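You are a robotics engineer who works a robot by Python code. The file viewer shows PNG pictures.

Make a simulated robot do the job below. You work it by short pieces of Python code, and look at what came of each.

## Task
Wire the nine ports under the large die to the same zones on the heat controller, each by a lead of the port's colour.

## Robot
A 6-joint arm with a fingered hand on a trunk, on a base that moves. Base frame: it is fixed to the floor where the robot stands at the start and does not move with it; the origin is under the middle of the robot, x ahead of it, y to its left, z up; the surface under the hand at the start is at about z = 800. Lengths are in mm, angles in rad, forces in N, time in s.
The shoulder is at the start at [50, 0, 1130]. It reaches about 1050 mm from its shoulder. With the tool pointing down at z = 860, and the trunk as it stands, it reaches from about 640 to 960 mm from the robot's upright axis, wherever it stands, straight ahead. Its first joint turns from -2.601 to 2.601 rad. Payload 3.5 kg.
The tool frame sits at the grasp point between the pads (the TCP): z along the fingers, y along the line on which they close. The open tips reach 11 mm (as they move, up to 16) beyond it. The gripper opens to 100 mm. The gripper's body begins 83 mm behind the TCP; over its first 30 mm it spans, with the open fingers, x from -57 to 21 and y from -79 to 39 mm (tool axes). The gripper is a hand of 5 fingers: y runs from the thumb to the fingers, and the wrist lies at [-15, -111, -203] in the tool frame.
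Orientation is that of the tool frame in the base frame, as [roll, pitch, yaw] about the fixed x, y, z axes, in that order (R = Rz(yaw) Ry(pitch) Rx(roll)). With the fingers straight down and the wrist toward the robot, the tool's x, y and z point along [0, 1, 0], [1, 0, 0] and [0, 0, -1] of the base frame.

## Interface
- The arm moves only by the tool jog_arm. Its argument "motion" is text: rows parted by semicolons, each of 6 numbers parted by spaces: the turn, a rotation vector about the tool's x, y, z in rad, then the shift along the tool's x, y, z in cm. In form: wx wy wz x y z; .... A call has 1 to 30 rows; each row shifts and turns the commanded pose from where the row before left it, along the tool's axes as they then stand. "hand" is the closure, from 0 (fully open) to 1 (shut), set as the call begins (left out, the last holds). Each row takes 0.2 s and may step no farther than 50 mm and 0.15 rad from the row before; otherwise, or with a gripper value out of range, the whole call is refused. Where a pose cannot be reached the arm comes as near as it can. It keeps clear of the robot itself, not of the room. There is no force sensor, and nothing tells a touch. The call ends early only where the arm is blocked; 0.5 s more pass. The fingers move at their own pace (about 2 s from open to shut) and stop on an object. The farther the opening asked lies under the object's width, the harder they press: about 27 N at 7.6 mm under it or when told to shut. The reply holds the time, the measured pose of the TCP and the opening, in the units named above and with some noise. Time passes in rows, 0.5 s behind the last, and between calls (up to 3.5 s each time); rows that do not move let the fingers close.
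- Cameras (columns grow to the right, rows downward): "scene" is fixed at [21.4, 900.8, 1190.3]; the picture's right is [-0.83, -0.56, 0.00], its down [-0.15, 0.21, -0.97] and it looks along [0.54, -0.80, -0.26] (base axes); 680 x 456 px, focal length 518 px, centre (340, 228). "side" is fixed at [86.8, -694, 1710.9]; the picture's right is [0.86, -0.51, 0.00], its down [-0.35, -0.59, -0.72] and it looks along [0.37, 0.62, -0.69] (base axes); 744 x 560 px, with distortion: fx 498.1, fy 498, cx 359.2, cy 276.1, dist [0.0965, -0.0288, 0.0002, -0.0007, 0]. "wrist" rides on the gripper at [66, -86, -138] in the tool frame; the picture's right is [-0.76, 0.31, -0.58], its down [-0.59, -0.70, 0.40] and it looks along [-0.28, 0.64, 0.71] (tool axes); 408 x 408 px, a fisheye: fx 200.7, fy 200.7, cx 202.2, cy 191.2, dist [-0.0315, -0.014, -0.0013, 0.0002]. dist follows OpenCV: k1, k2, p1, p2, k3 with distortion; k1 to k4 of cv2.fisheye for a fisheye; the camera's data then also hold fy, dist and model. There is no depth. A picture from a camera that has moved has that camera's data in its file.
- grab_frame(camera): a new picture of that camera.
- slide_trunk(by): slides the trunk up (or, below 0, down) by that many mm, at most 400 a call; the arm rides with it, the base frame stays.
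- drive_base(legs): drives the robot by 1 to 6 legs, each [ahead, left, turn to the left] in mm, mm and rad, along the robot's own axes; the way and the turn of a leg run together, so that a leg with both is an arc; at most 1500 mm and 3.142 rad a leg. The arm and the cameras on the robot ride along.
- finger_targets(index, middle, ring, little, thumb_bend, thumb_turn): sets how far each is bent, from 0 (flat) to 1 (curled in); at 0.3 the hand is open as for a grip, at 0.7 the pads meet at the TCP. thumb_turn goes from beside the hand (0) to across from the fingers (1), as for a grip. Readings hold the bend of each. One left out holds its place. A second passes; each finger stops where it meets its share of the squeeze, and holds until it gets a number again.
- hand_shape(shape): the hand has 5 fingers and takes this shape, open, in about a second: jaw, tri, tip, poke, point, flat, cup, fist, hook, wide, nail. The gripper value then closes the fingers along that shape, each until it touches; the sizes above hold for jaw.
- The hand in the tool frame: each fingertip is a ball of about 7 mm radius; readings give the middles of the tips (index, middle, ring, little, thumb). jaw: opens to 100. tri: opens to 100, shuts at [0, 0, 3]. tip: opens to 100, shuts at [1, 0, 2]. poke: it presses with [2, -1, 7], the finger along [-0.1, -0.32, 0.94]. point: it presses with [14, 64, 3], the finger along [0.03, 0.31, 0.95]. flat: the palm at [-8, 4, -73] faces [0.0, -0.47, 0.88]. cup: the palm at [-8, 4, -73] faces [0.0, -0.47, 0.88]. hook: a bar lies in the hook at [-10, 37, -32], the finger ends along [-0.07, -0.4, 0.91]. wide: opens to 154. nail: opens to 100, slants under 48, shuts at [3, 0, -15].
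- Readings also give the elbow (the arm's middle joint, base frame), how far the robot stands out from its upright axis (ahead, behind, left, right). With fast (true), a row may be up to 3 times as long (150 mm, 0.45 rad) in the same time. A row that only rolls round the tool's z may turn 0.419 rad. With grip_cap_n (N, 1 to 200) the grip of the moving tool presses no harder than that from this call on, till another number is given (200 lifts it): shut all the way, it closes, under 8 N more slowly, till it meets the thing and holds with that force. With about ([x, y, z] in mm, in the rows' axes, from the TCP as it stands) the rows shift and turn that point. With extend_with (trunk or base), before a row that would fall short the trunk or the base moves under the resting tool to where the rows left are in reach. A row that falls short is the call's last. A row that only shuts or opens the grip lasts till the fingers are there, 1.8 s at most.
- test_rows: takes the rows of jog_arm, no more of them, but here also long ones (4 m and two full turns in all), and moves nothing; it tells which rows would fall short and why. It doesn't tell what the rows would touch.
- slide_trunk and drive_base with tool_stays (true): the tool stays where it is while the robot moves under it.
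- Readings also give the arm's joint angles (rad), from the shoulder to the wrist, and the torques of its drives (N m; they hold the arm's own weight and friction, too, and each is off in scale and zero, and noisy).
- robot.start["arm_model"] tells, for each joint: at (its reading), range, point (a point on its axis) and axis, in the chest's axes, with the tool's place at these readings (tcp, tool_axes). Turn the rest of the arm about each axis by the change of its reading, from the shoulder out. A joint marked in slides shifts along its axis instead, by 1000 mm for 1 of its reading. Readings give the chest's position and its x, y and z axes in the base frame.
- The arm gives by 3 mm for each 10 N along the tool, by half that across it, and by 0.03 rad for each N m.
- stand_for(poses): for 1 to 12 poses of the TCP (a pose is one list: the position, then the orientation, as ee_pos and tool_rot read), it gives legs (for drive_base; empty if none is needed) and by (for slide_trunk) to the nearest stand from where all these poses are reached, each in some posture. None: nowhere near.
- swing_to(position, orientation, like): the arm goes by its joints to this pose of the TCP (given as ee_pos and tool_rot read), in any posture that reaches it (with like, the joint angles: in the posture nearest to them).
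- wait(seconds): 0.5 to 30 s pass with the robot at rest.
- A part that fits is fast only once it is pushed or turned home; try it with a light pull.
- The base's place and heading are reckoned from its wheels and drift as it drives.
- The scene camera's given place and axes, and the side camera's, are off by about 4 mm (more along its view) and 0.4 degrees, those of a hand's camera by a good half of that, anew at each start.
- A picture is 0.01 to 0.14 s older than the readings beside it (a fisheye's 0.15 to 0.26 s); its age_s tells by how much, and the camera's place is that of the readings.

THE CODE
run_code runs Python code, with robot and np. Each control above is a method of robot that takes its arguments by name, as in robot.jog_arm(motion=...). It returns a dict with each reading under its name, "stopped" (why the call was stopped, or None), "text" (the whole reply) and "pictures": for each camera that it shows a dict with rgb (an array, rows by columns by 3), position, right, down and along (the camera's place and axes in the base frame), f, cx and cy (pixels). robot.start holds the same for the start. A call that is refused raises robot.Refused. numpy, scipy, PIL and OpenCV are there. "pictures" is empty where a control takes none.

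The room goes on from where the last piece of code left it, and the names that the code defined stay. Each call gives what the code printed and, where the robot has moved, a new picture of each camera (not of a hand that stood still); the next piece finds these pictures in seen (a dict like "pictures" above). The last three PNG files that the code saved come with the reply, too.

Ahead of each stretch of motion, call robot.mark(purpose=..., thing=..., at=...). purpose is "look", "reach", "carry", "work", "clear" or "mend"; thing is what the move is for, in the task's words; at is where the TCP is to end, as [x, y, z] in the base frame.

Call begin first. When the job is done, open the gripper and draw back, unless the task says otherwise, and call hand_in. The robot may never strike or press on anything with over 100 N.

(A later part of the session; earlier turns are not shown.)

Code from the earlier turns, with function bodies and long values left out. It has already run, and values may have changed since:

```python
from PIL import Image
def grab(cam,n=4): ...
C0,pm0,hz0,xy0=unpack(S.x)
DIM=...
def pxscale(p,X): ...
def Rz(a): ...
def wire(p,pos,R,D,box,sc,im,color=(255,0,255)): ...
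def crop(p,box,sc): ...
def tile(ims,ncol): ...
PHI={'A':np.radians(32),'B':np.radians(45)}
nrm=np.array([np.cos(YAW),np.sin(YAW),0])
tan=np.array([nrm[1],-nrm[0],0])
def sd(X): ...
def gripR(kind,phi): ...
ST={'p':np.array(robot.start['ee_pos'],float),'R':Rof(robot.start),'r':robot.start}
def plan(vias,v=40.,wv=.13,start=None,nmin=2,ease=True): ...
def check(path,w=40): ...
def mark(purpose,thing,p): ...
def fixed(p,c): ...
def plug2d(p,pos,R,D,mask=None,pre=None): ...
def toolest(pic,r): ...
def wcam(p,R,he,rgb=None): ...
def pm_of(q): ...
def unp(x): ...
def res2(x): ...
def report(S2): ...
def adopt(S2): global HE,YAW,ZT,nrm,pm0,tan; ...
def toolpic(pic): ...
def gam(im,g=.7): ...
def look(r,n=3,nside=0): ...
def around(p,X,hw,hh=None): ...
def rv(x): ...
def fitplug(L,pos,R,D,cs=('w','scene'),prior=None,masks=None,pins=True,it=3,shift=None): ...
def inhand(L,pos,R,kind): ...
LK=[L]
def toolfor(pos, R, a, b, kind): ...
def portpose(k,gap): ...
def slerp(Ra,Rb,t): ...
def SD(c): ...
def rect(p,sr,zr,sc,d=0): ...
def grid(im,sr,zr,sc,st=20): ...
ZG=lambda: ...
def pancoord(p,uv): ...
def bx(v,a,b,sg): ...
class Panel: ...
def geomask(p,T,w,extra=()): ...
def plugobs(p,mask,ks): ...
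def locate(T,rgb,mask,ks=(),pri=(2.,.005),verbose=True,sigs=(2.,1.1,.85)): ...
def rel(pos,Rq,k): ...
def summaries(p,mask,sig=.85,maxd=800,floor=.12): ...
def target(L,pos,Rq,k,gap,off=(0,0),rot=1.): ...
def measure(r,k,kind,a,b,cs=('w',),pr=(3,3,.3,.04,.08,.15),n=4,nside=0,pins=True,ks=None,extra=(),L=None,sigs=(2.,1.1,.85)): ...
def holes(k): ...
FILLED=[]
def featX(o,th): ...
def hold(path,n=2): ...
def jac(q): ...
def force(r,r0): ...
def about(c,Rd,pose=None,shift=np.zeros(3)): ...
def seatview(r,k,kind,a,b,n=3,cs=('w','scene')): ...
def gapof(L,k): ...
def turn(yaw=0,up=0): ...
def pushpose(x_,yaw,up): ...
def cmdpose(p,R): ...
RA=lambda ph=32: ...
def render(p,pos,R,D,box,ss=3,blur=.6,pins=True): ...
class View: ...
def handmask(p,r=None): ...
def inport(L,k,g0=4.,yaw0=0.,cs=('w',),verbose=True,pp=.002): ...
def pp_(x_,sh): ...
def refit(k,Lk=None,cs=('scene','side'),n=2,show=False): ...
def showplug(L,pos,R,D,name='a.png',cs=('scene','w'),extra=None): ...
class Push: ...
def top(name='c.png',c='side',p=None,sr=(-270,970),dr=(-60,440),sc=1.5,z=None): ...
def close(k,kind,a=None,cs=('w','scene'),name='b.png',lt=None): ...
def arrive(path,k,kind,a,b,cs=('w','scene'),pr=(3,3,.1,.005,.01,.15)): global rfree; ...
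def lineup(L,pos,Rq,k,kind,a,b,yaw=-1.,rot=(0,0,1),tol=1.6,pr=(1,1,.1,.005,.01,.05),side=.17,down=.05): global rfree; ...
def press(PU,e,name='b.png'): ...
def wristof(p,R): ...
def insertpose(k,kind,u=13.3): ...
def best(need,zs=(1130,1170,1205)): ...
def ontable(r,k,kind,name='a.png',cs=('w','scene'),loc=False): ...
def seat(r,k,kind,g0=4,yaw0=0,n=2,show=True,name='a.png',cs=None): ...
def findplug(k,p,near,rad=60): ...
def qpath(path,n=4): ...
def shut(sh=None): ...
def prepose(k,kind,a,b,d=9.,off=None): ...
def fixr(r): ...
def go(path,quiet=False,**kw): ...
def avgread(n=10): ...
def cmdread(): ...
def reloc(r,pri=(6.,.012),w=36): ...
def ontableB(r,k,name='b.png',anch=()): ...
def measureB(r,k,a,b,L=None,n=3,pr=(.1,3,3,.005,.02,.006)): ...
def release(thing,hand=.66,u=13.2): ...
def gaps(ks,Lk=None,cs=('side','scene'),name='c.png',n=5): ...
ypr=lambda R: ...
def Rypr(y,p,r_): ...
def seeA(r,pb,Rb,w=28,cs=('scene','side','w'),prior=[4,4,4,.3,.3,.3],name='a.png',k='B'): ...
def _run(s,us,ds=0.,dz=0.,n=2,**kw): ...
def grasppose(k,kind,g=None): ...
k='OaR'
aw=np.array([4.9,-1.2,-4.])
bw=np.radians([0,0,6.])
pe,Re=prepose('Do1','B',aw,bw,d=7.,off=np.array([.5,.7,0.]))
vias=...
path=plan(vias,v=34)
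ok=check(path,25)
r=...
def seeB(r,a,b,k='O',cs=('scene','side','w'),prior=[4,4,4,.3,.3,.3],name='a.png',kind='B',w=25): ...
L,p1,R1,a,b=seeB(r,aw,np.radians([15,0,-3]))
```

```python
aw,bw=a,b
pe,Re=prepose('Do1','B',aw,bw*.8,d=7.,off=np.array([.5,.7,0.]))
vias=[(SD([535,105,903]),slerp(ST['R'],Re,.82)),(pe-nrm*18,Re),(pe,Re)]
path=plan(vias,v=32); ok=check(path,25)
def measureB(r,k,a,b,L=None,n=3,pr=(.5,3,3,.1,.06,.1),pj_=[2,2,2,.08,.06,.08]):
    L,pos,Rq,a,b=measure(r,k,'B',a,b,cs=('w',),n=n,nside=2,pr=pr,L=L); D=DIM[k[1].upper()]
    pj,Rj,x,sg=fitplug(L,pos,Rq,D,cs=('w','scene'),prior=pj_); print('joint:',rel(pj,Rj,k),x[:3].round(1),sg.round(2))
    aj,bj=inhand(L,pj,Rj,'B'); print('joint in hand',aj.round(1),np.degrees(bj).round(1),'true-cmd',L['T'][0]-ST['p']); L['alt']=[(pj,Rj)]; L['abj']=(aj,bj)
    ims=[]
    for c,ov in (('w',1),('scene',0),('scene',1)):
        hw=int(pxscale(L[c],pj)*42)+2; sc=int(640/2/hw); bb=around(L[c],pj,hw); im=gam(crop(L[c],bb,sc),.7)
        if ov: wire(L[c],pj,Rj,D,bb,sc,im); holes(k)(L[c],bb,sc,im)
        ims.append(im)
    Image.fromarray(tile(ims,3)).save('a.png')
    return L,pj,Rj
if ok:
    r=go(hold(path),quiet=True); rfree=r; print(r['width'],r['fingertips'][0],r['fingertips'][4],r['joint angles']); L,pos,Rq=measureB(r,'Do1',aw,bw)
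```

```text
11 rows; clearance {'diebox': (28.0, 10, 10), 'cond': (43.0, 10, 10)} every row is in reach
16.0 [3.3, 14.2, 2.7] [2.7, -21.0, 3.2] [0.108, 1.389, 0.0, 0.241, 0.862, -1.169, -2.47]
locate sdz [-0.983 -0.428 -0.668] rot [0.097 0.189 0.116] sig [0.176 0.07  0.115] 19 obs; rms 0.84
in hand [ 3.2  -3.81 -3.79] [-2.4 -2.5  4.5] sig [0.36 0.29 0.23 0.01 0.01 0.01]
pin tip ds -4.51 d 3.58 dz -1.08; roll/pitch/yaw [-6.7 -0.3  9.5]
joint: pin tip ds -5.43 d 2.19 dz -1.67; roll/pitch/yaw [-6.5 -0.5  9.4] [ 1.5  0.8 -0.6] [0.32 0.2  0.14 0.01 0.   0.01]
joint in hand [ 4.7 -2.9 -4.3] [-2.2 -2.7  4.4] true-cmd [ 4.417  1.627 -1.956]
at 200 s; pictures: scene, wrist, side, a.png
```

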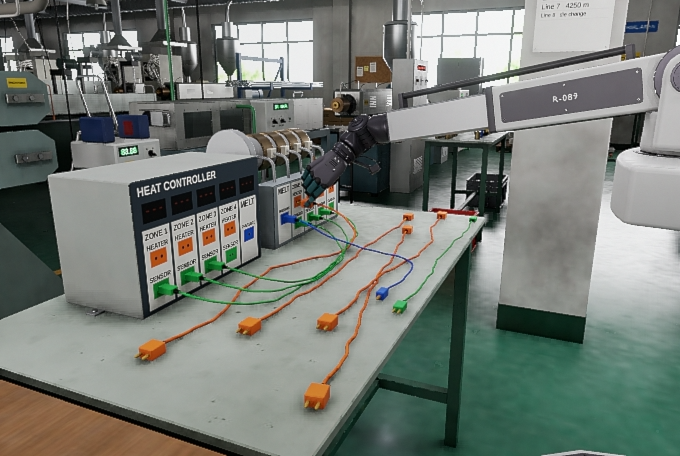

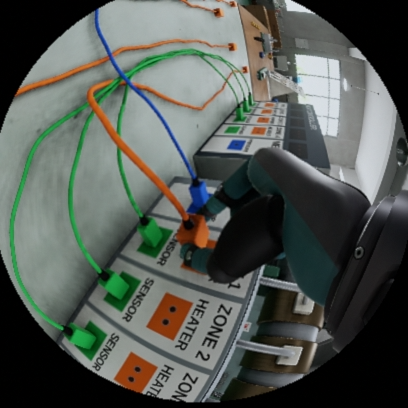

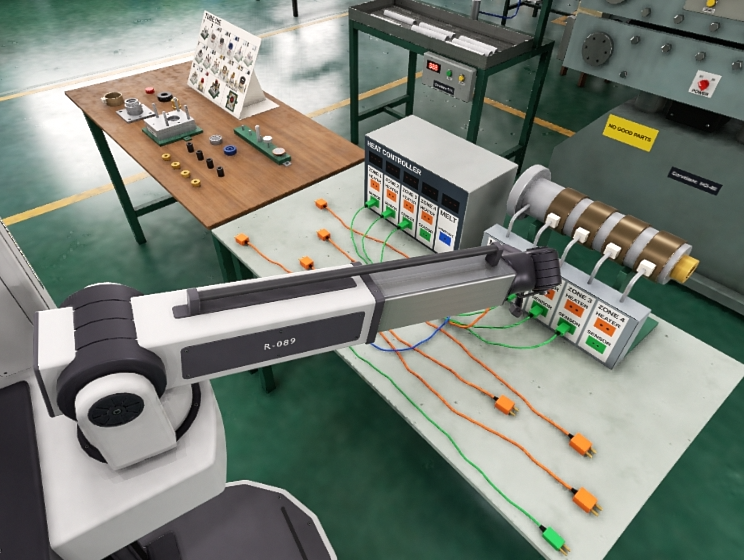

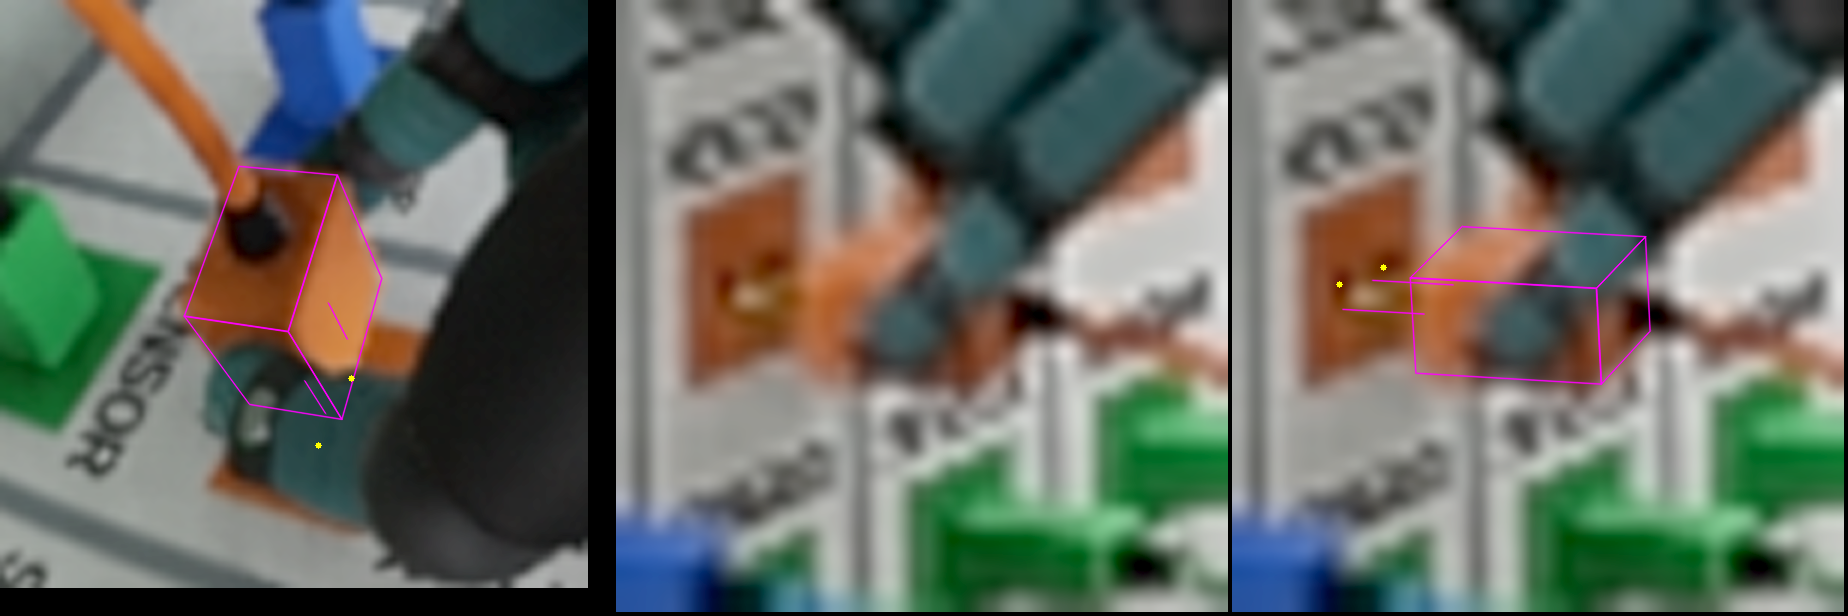

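```python
PU=Push(L,*L['alt'][0],'Do1','B',rot=(1,1,1)); aw,bw=L['abj']
path=plan([PU.at(-4.)],v=10,wv=.06,nmin=3); check(path,25)
r=go(hold(path),quiet=True); rfree=r; print(r['width'],r['fingertips'][0],r['fingertips'][4]); L,pos,Rq=measureB(r,'Do1',aw,bw)
```

```text
5 rows; clearance {'diebox': (25.3, 10, 4), 'cond': (39.8, 10, 4)} every row is in reach
16.0 [3.3, 14.2, 2.7] [2.7, -21.0, 3.2]
locate sdz [-1.075  0.041 -1.905] rot [ 0.114  0.069 -0.017] sig [0.19  0.069 0.129] 20 obs; rms 0.6
in hand [ 4.25 -3.   -4.78] [-1.4 -2.4  2.1] sig [0.4  0.26 0.2  0.01 0.01 0.01]
pin tip ds 1.12 d 7.19 dz -0.84; roll/pitch/yaw [ 0.7  0.5 -2.4]
joint: pin tip ds 0.99 d 7.18 dz -0.83; roll/pitch/yaw [ 0.7  0.5 -2.2] [-0.   0.1  0. ] [0.34 0.23 0.17 0.01 0.01 0.01]
joint in hand [ 4.2 -2.9 -4.8] [-1.4 -2.4  2.3] true-cmd [ 1.761  1.255 -2.125]
at 202 s; pictures: scene, wrist, side, a.png
```

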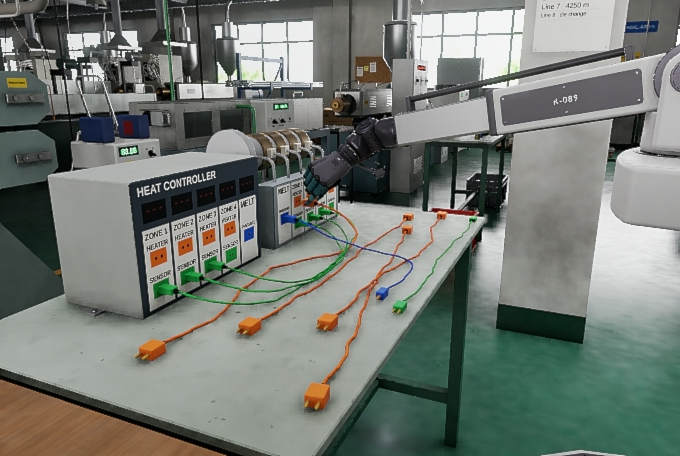

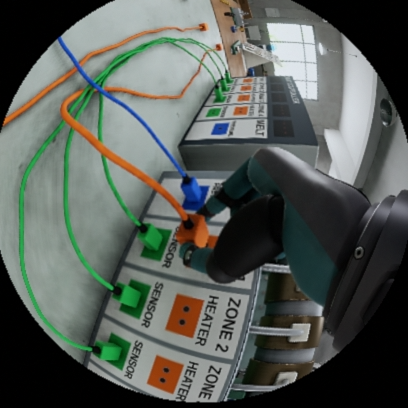

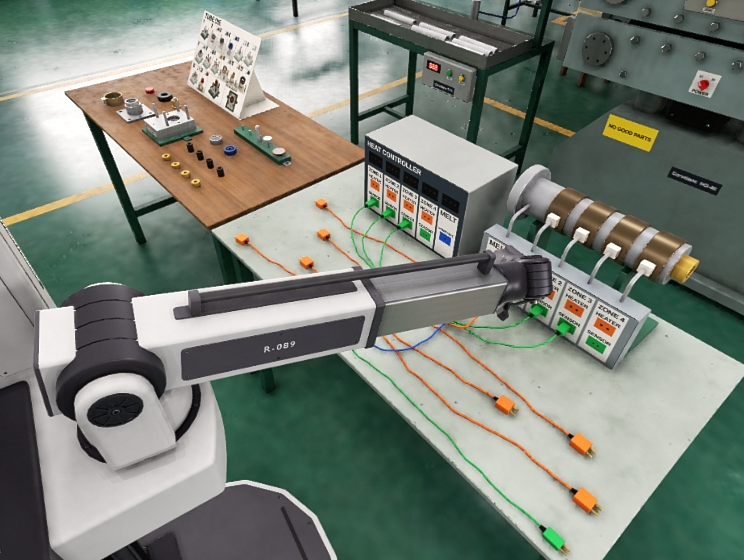

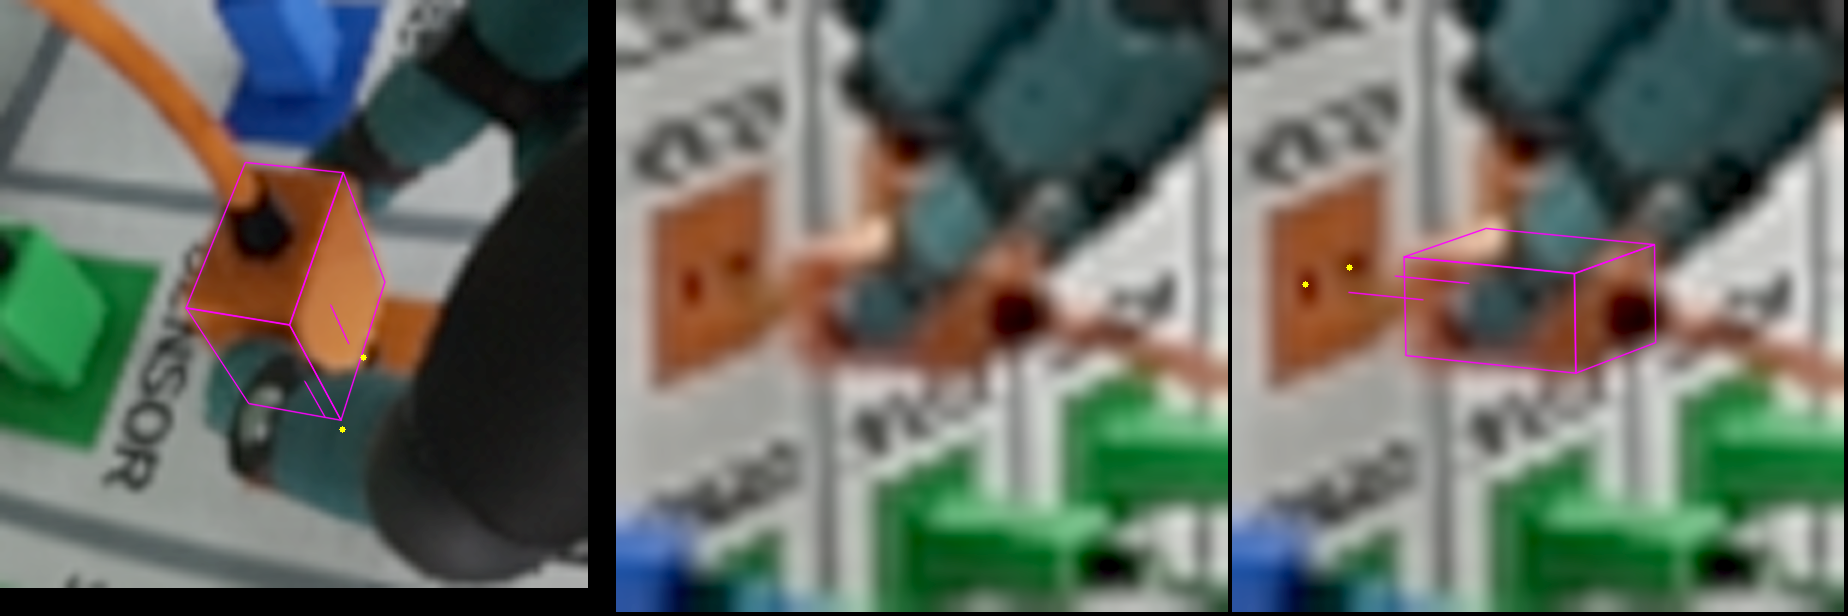

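```python
pj,Rj=L['alt'][0]; aj,bj=L['abj']; G=L['T'][1]@gripR('B',PHI['B']).T
am,bm=aj*.7+aw*.3,bj*.7+bw*.3; pm_,Rm_=L['T'][0]+G@am,G@rv(bm); print(rel(pm_,Rm_,'Do1'))
PU=Push(L,pm_,Rm_,'Do1','B',side=.14,rot=(0,0,.6)); mark('work','orange lead plug into die zone 1',PU.at(13.3)[0])
r=PU.run([-4.5,-2,1,4,7]); L,x=seat(r,'Do1','B',7,0)
```

```text
pin tip ds 0.68 d 7.03 dz -0.65; roll/pitch/yaw [ 0.5  0.4 -1.6]
u 7 F [ 0.3  3.6 -0.3] tips [5.2, 13.7, 2.7] [3.8, -20.9, 3.3]
locate sdz [-0.811  0.6   -1.881] rot [0.062 0.123 0.043] sig [0.173 0.066 0.1  ] 20 obs; rms 0.57
gap 11.14 yaw 2.9 pitch 0.1 ds -0.25 rms 0.77
in hand [ 0.8 -4.1 -5.6] [-2.1 -2.5  6.4] true-cmd [ 0.5  1.  -1.2] tool sdz [-2.8 26.2  5.8]
at 203 s; pictures: scene, wrist, side, a.png
```

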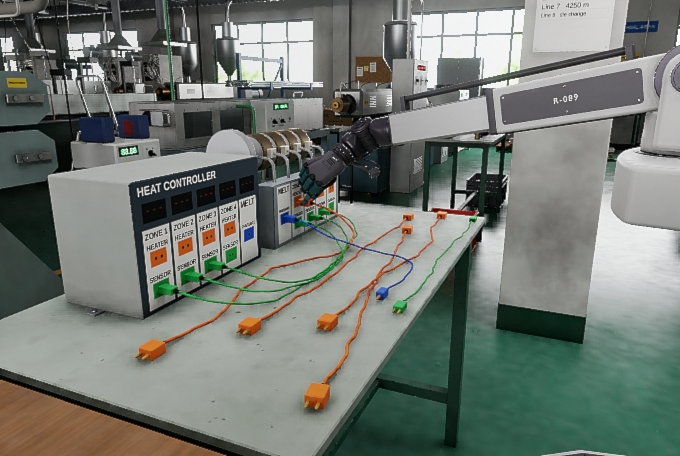

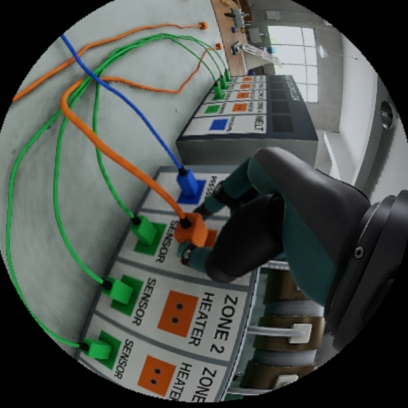

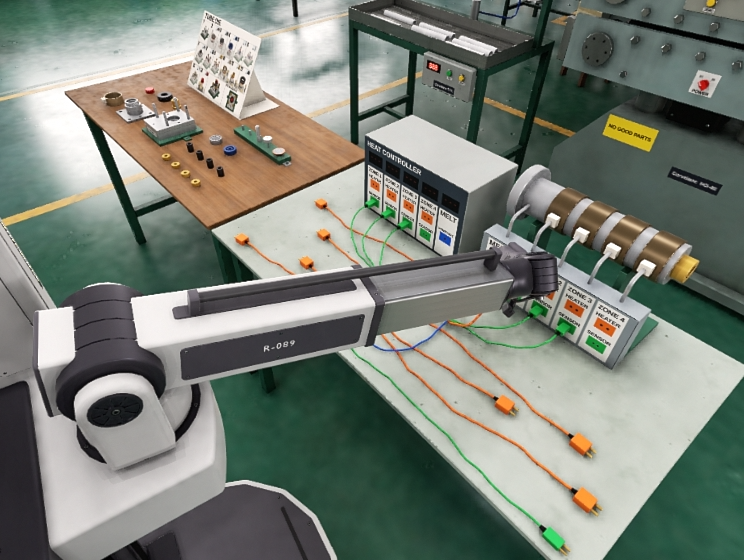

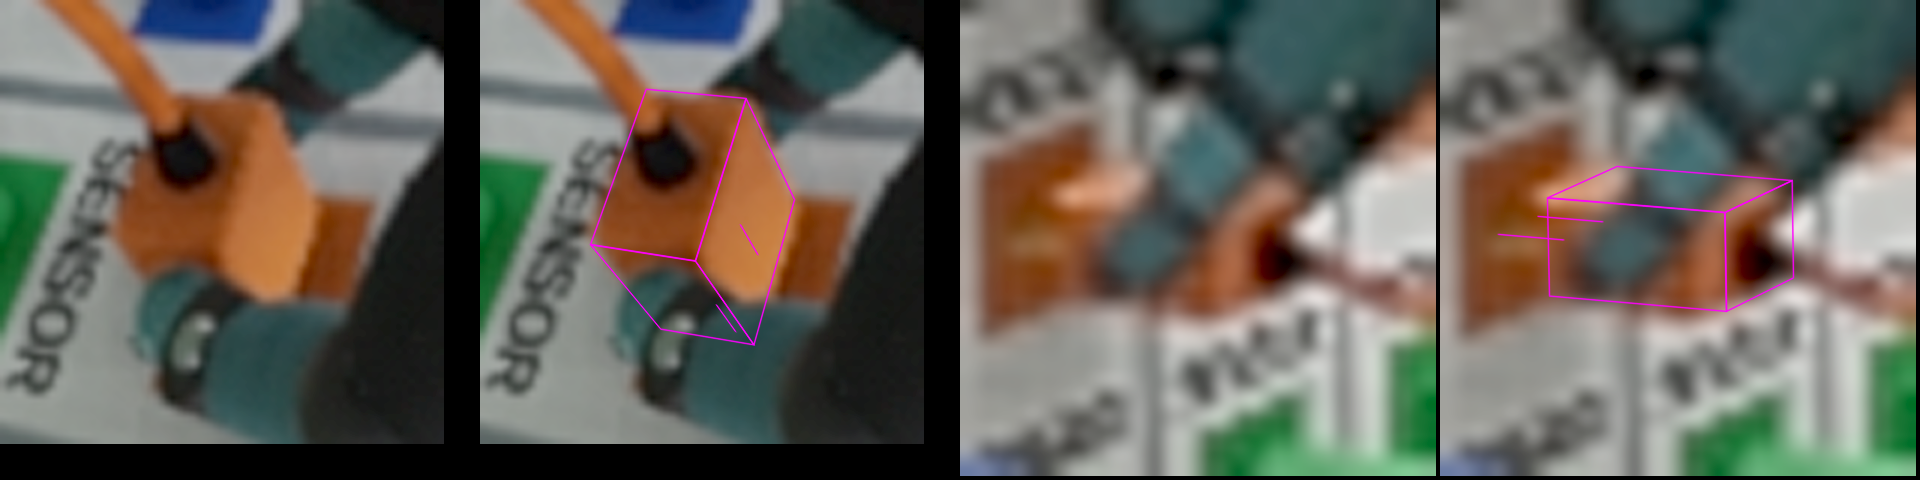

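```python
L,pos,Rq=measureB(r,'Do1',np.array([2.5,-3.5,-5.5]),np.radians([-2,-2.5,4]),n=8,pr=(2,3,3,.1,.1,.1))
```

```text
locate sdz [-0.81   0.589 -1.878] rot [0.061 0.135 0.043] sig [0.174 0.066 0.1  ] 20 obs; rms 0.58
in hand [ 2.26 -3.14 -5.88] [-2.4 -4.7  5.2] sig [0.53 0.34 0.26 0.01 0.01 0.01]
pin tip ds -0.53 d -3.58 dz 0.76; roll/pitch/yaw [-0.4 -2.1  1.7]
joint: pin tip ds -1.47 d -4.17 dz 0.48; roll/pitch/yaw [-0.5 -2.2  2.5] [ 0.6  0.5 -0.3] [0.34 0.21 0.18 0.01 0.01 0.01]
joint in hand [ 2.9 -2.6 -6.2] [-2.5 -4.8  6.1] true-cmd [ 0.541  1.04  -1.246]
at 203 s; pictures: a.png
```

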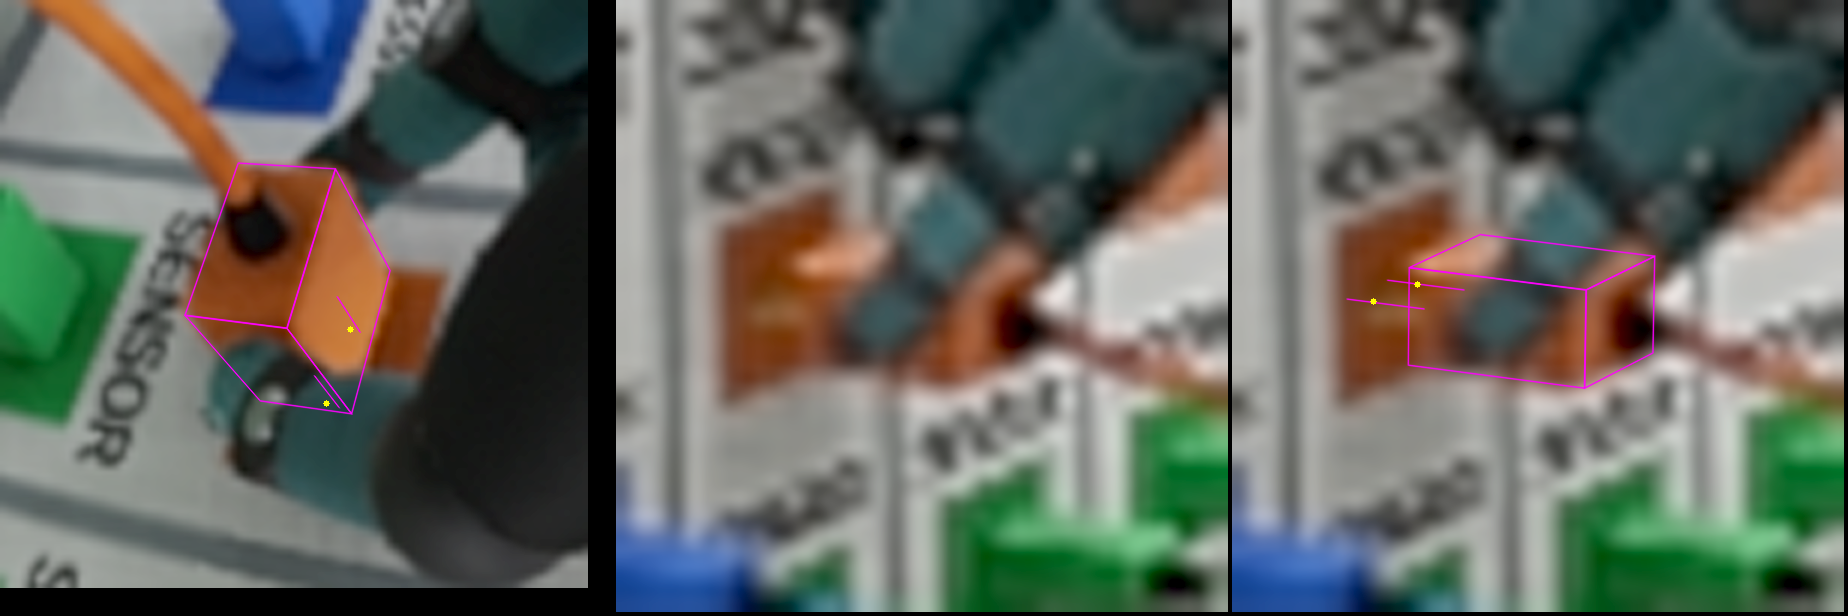

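```python
PU.adj=-tan*.6+[0,0,.8]
r=PU.run([7,10,13],grip_cap_n=200); L,x=seat(r,'Do1','B',6,0); inport(L,'Do1',x[0],0,cs=('w','scene'),pp=.05);
```

```text
u 13 F [ 2.8 13.4  1.3] tips [0.6, 15.2, 2.8] [4.2, -17.7, 2.2]
locate sdz [-0.523 -0.961 -2.415] rot [0.09  0.052 0.027] sig [0.173 0.064 0.107] 19 obs; rms 0.6
gap 5.78 yaw -5.3 pitch 0.9 ds -1.28 rms 0.82
in hand [ 4.4 -0.4 -5.9] [-1.7 -2.  -1.9] true-cmd [-4.   1.7 -1.1] tool sdz [-4.  24.6  6.5]
gap 11.06 yaw -1.8 pitch 4.8 ds -0.12 rms 0.87
at 204 s; pictures: scene, wrist, side, a.png
```

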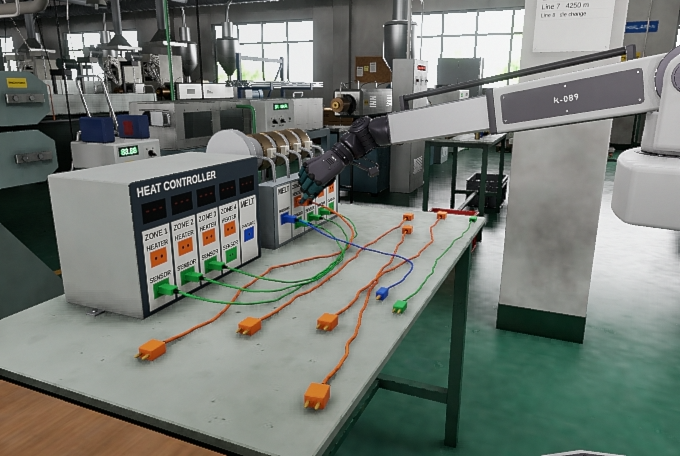

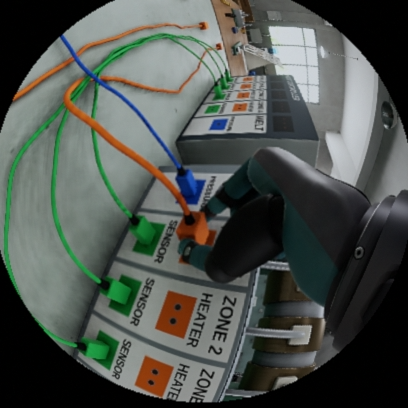

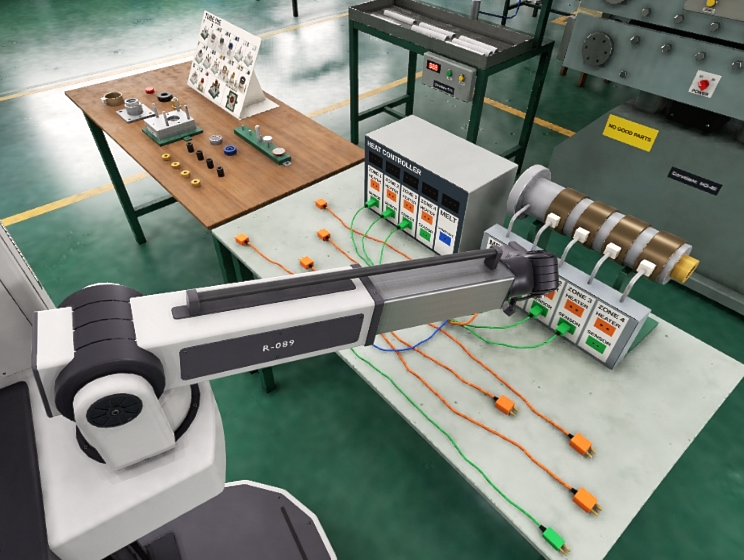

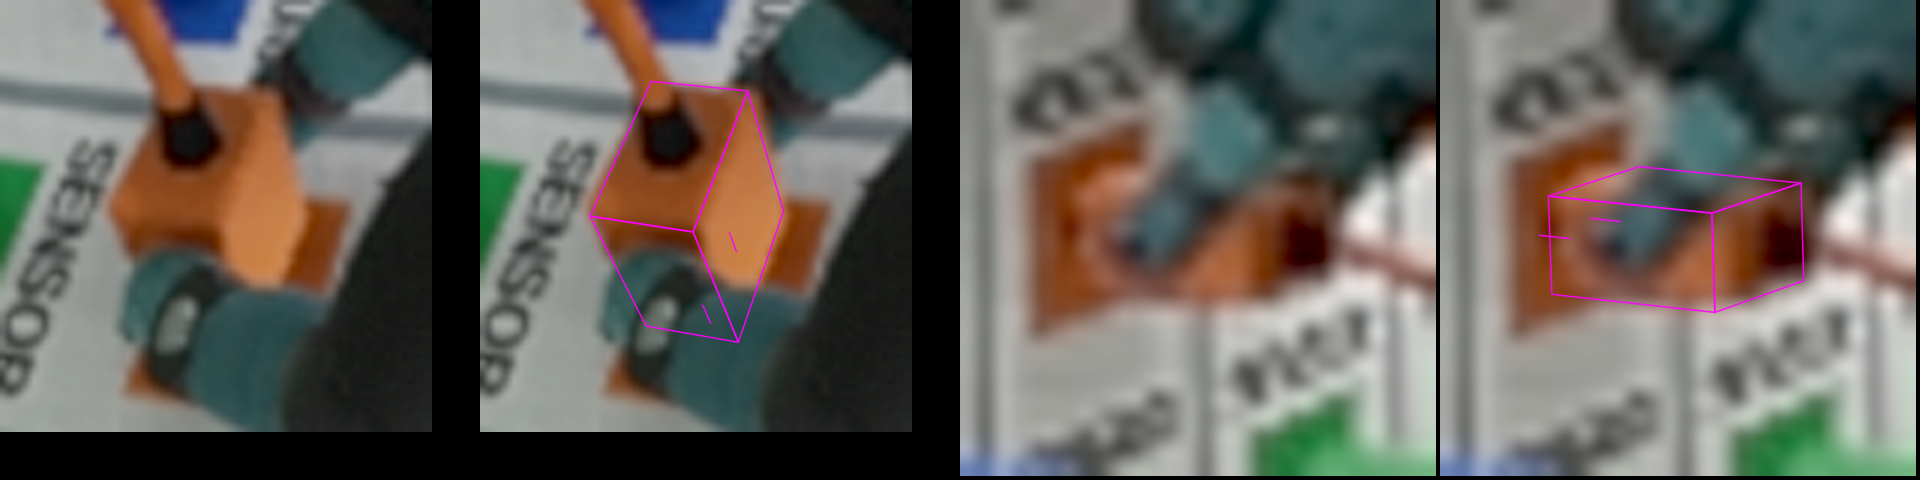

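```python
L,pos,Rq=measureB(r,'Do1',np.array([3,-1,-5.5]),np.radians([0,-1,-2]),n=8,pr=(2,3,3,.1,.1,.1))
```

```text
locate sdz [-0.523 -0.956 -2.41 ] rot [0.089 0.062 0.026] sig [0.173 0.064 0.107] 19 obs; rms 0.6
in hand [ 1.87 -2.27 -4.4 ] [-0.9 -2.2 -3.4] sig [0.48 0.38 0.25 0.01 0.01 0.01]
pin tip ds 1.54 d -4.74 dz 1.57; roll/pitch/yaw [ 0.7  0.7 -6.8]
joint: pin tip ds 1.46 d -4.73 dz 1.61; roll/pitch/yaw [ 0.5  0.6 -6.6] [-0.  0. -0.] [0.35 0.3  0.19 0.01 0.01 0.01]
joint in hand [ 1.9 -2.3 -4.4] [-1.1 -2.3 -3.3] true-cmd [-4.035  1.709 -1.078]
at 204 s; pictures: a.png
```

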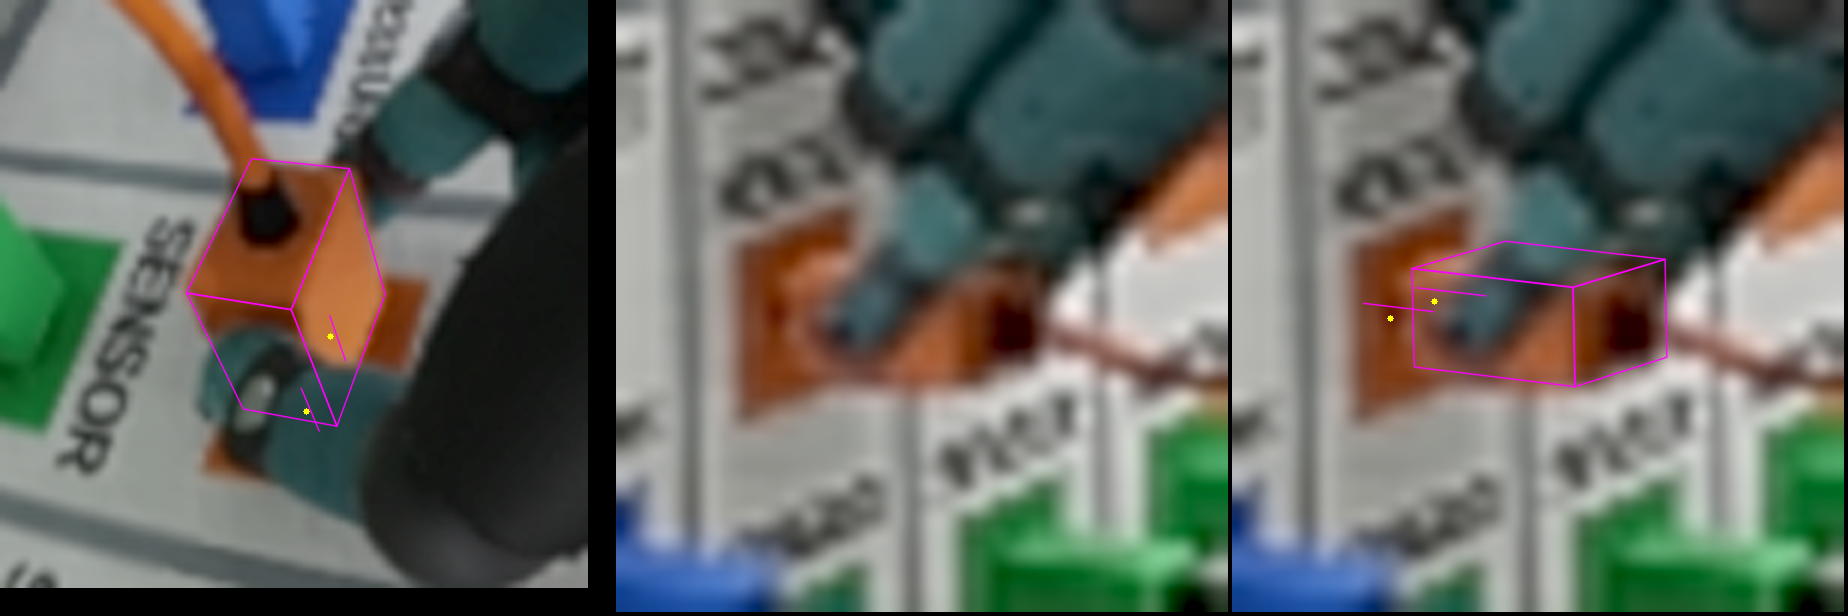

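```python
PU.adj=PU.adj+tan*2.7+[0,0,-1.2]; PU.R=Rz(np.radians(2.5))@PU.R
r=PU.run([12.5,13]); L,pos,Rq=measureB(r,'Do1',np.array([3,-1.5,-5.]),np.radians([0,-2,-1]),n=4,pr=(2,3,3,.1,.1,.1)); inport(L,'Do1',6,0,cs=('w','scene'));
```

```text
u 13 F [ 5.1 11.7  0.9] tips [0.8, 15.1, 2.4] [3.2, -17.1, 2.3]
locate sdz [-1.53  -0.446 -1.024] rot [ 0.081  0.264 -0.014] sig [0.182 0.068 0.107] 18 obs; rms 0.61
in hand [ 2.38 -1.35 -4.13] [-1.2 -2.6 -2.5] sig [0.52 0.4  0.27 0.01 0.01 0.01]
pin tip ds 1.14 d -7.16 dz 1.34; roll/pitch/yaw [ 0.2  0.5 -3.2]
joint: pin tip ds 1.21 d -7.00 dz 1.47; roll/pitch/yaw [ 0.   0.4 -3.1] [-0.2 -0.1  0.1] [0.37 0.31 0.2  0.01 0.01 0.01]
joint in hand [ 2.2 -1.5 -4. ] [-1.4 -2.6 -2.4] true-cmd [-2.49   2.368 -0.492]
gap 3.99 yaw -1.6 pitch 0.9 ds -1.19 rms 0.73
at 205 s; pictures: scene, wrist, side, a.png
```

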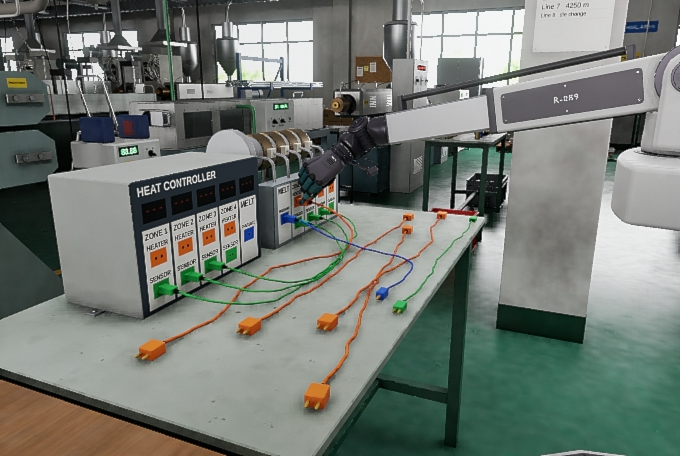

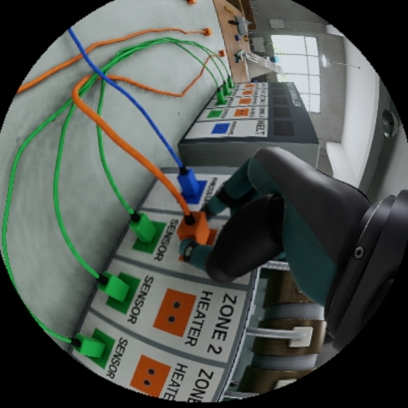

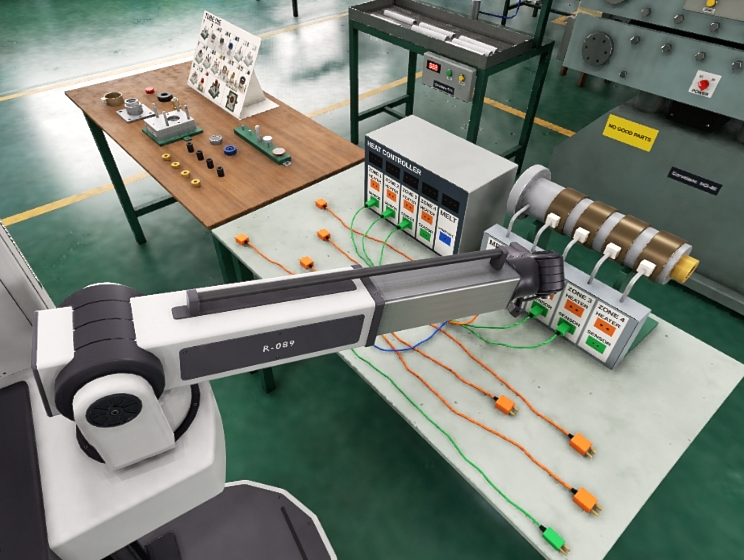

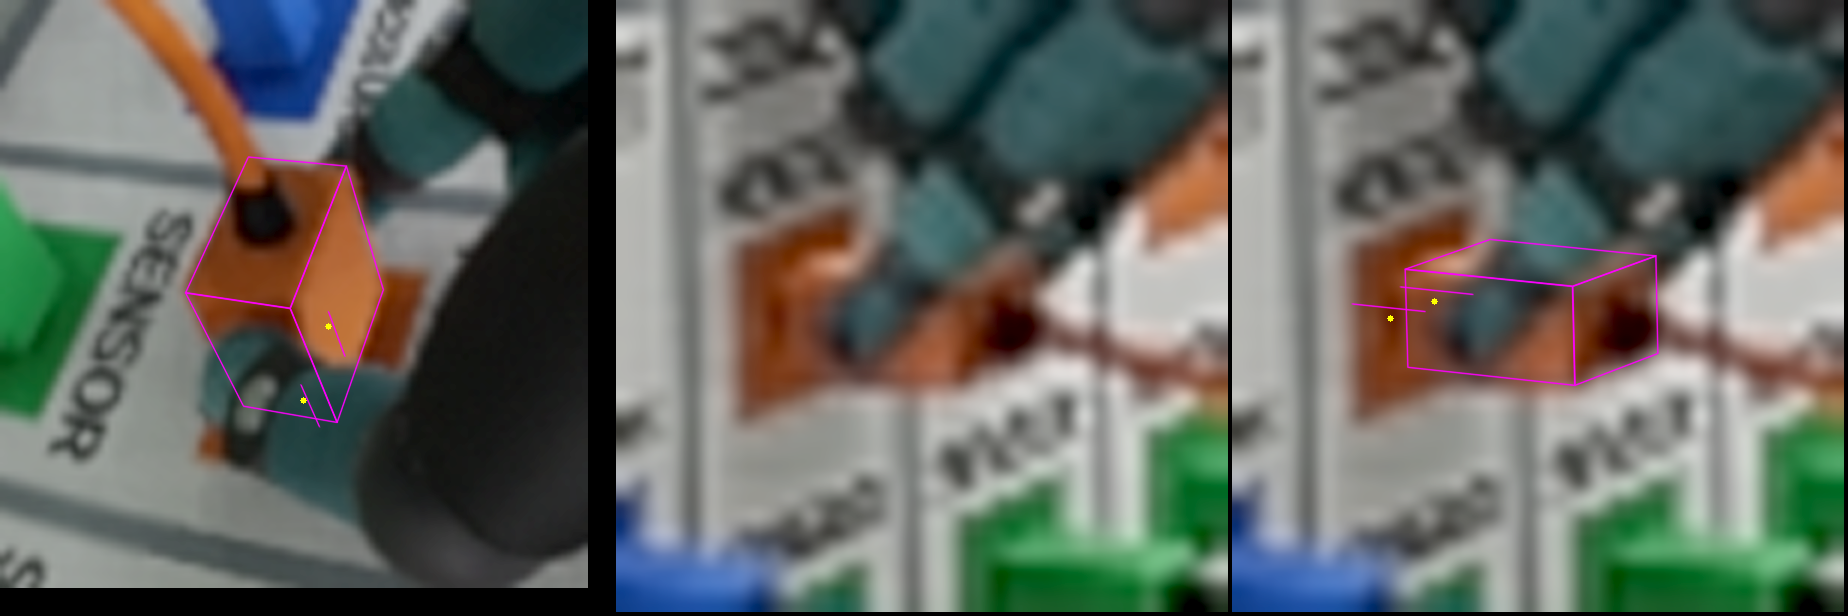

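```python
r=go(hold([PU.at(15.5,.5,-.4),PU.at(18.5,.9,-.7),PU.at(21.5,1.1,-.8)]),quiet=True); print(force(r,rfree),r['fingertips'][0],r['fingertips'][4])
L,pos,Rq=measureB(r,'Do1',np.array([2,-1,-4.5]),np.radians([0,-2,-1]),n=4,pr=(2,3,3,.1,.1,.1)); inport(L,'Do1',1,0,cs=('w','scene'));
```

```text
[ 7.3 15.9 -0.1] [0.9, 16.0, 3.4] [1.8, -17.9, 2.1]
locate sdz [-0.175 -0.479 -0.693] rot [ 0.168  0.17  -0.044] sig [0.193 0.07  0.102] 16 obs; rms 0.65
in hand [ 2.34 -0.49 -4.04] [-1.9 -3.5  2.8] sig [0.43 0.32 0.22 0.01 0.01 0.01]
pin tip ds -0.53 d -12.48 dz 0.89; roll/pitch/yaw [-0.2 -0.5  2.3]
joint: pin tip ds -1.27 d -13.06 dz 0.62; roll/pitch/yaw [-0.1 -0.6  2.8] [ 0.6  0.5 -0.3] [0.39 0.26 0.2  0.01 0.01 0.01]
joint in hand [ 2.9  0.  -4.3] [-1.9 -3.6  3.2] true-cmd [-5.69   2.199 -0.335]
gap 0.63 yaw 2.0 pitch 0.5 ds -0.28 rms 0.68
at 207 s; pictures: scene, wrist, side, a.png
```

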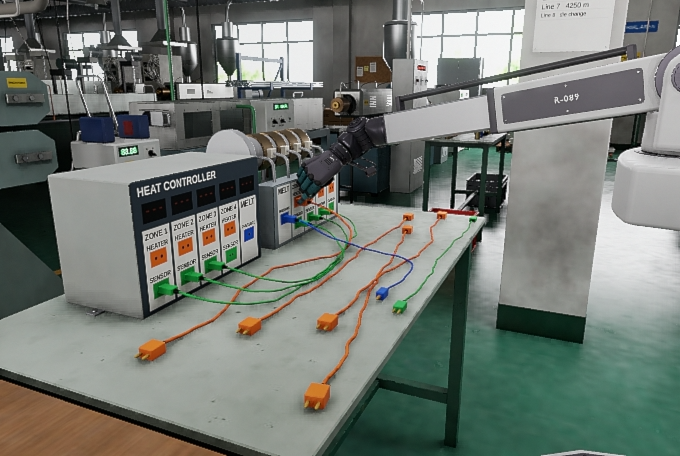

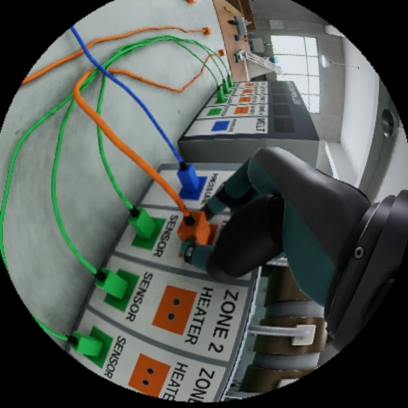

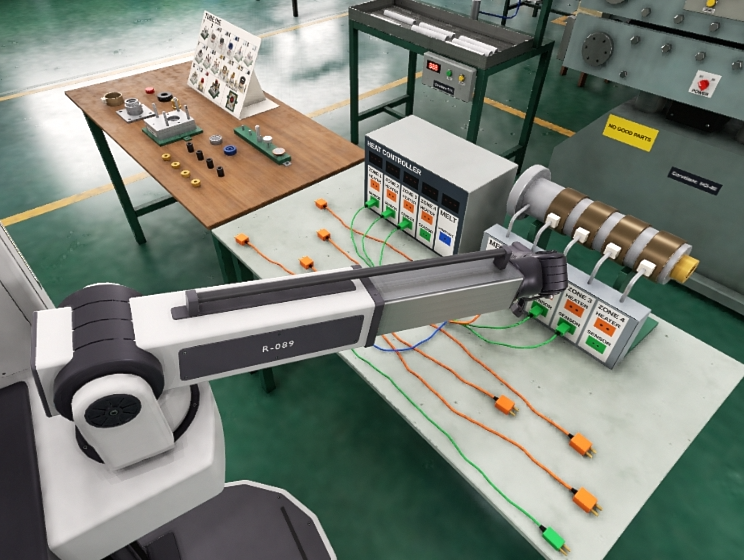

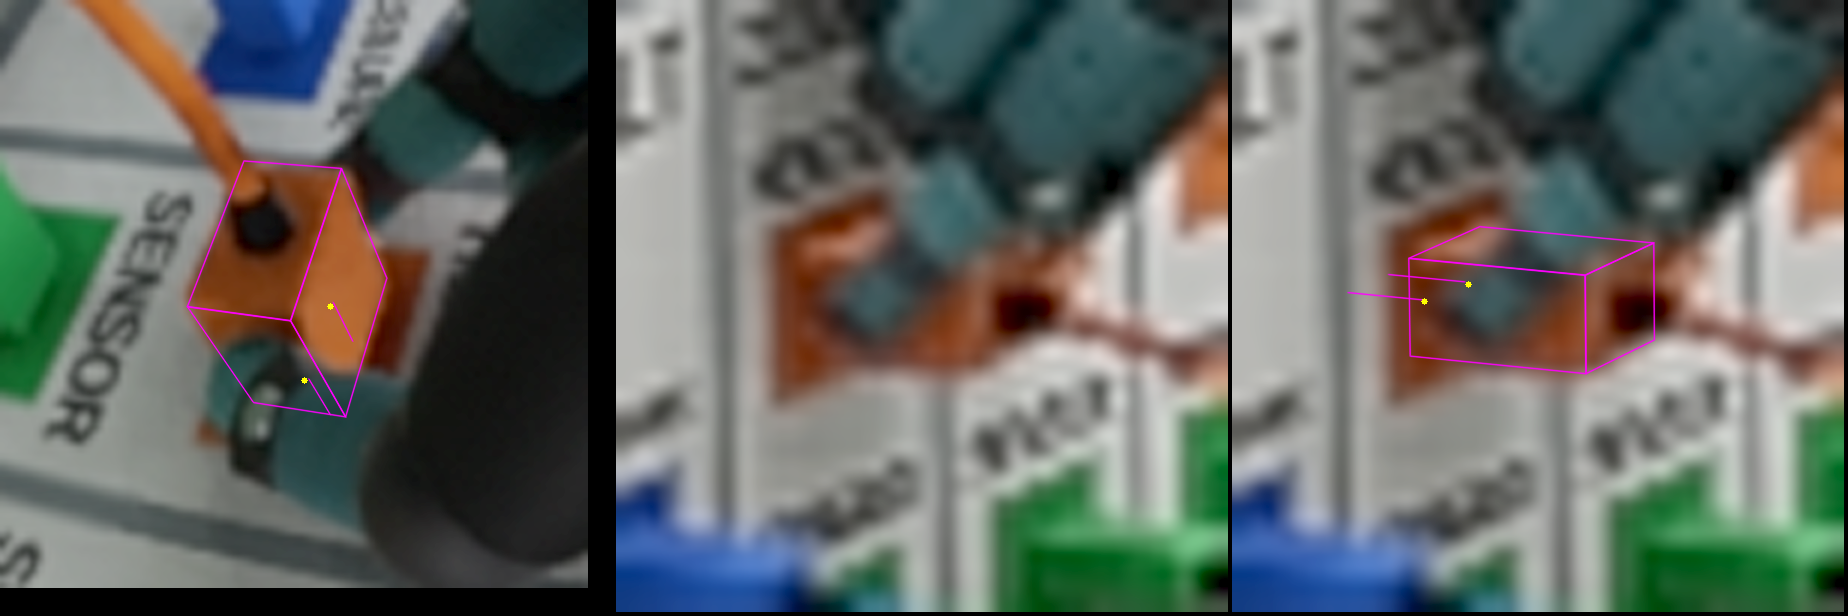

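```python
PU.adj=PU.adj+tan*.5+[0,0,-.8]
r=PU.run([24],n=1); L,x=seat(r,'Do1','B',.5,0,show=False)
r=PU.run([20,16,12]); L,x=seat(r,'Do1','B',.5,0)
Lk={c:fixed(grab(c,3),c) for c in ('scene','side')}
for k_ in ['OcR','OdR','ObR','GdR']: refit(k_,Lk)
top(p=Lk['scene']);
```

```text
u 24 F [ 6.4 22.3 -0.1] tips [1.7, 17.6, 3.8] [3.6, -16.9, 2.7]
locate sdz [-2.4   -0.201 -2.338] rot [ 0.042  0.303 -0.14 ] sig [0.2  0.07 0.1 ] 16 obs; rms 0.71
gap 0.12 yaw 1.9 pitch 0.3 ds -0.18 rms 0.61
in hand [ 2.3  0.3 -4.4] [-1.8 -2.9  2.3] true-cmd [-7.4  1.  -0.4] tool sdz [ 0.9 17.   4.7]
u 12 F [ 1.9 -1.7 -0.7] tips [0.9, 17.1, 3.8] [0.1, -17.2, 2.3]
locate sdz [-1.639 -0.747 -1.148] rot [ 0.136  0.219 -0.01 ] sig [0.195 0.07  0.103] 17 obs; rms 0.61
gap 0.40 yaw 1.5 pitch 0.4 ds -0.13 rms 0.72
in hand [ 4.6  0.2 -3.4] [-1.8 -2.3  2.4] true-cmd [ 2.1  1.2 -1.9] tool sdz [ 0.7 19.6  3.8]
OcR moved [-0.  0.] 0.0 now [678.2 251.5 808.8] -83.6
OdR moved [0. 0.] 0.0 now [882.  300.  808.8] -88.8
ObR moved [ 0. -0.] 0.0 now [821.5 211.6 808.8] -91.0
GdR moved [ 0. -0.] -0.0 now [882.4 395.3 806.1] -90.0
at 208 s; pictures: scene, wrist, side, a.png, c.png
```

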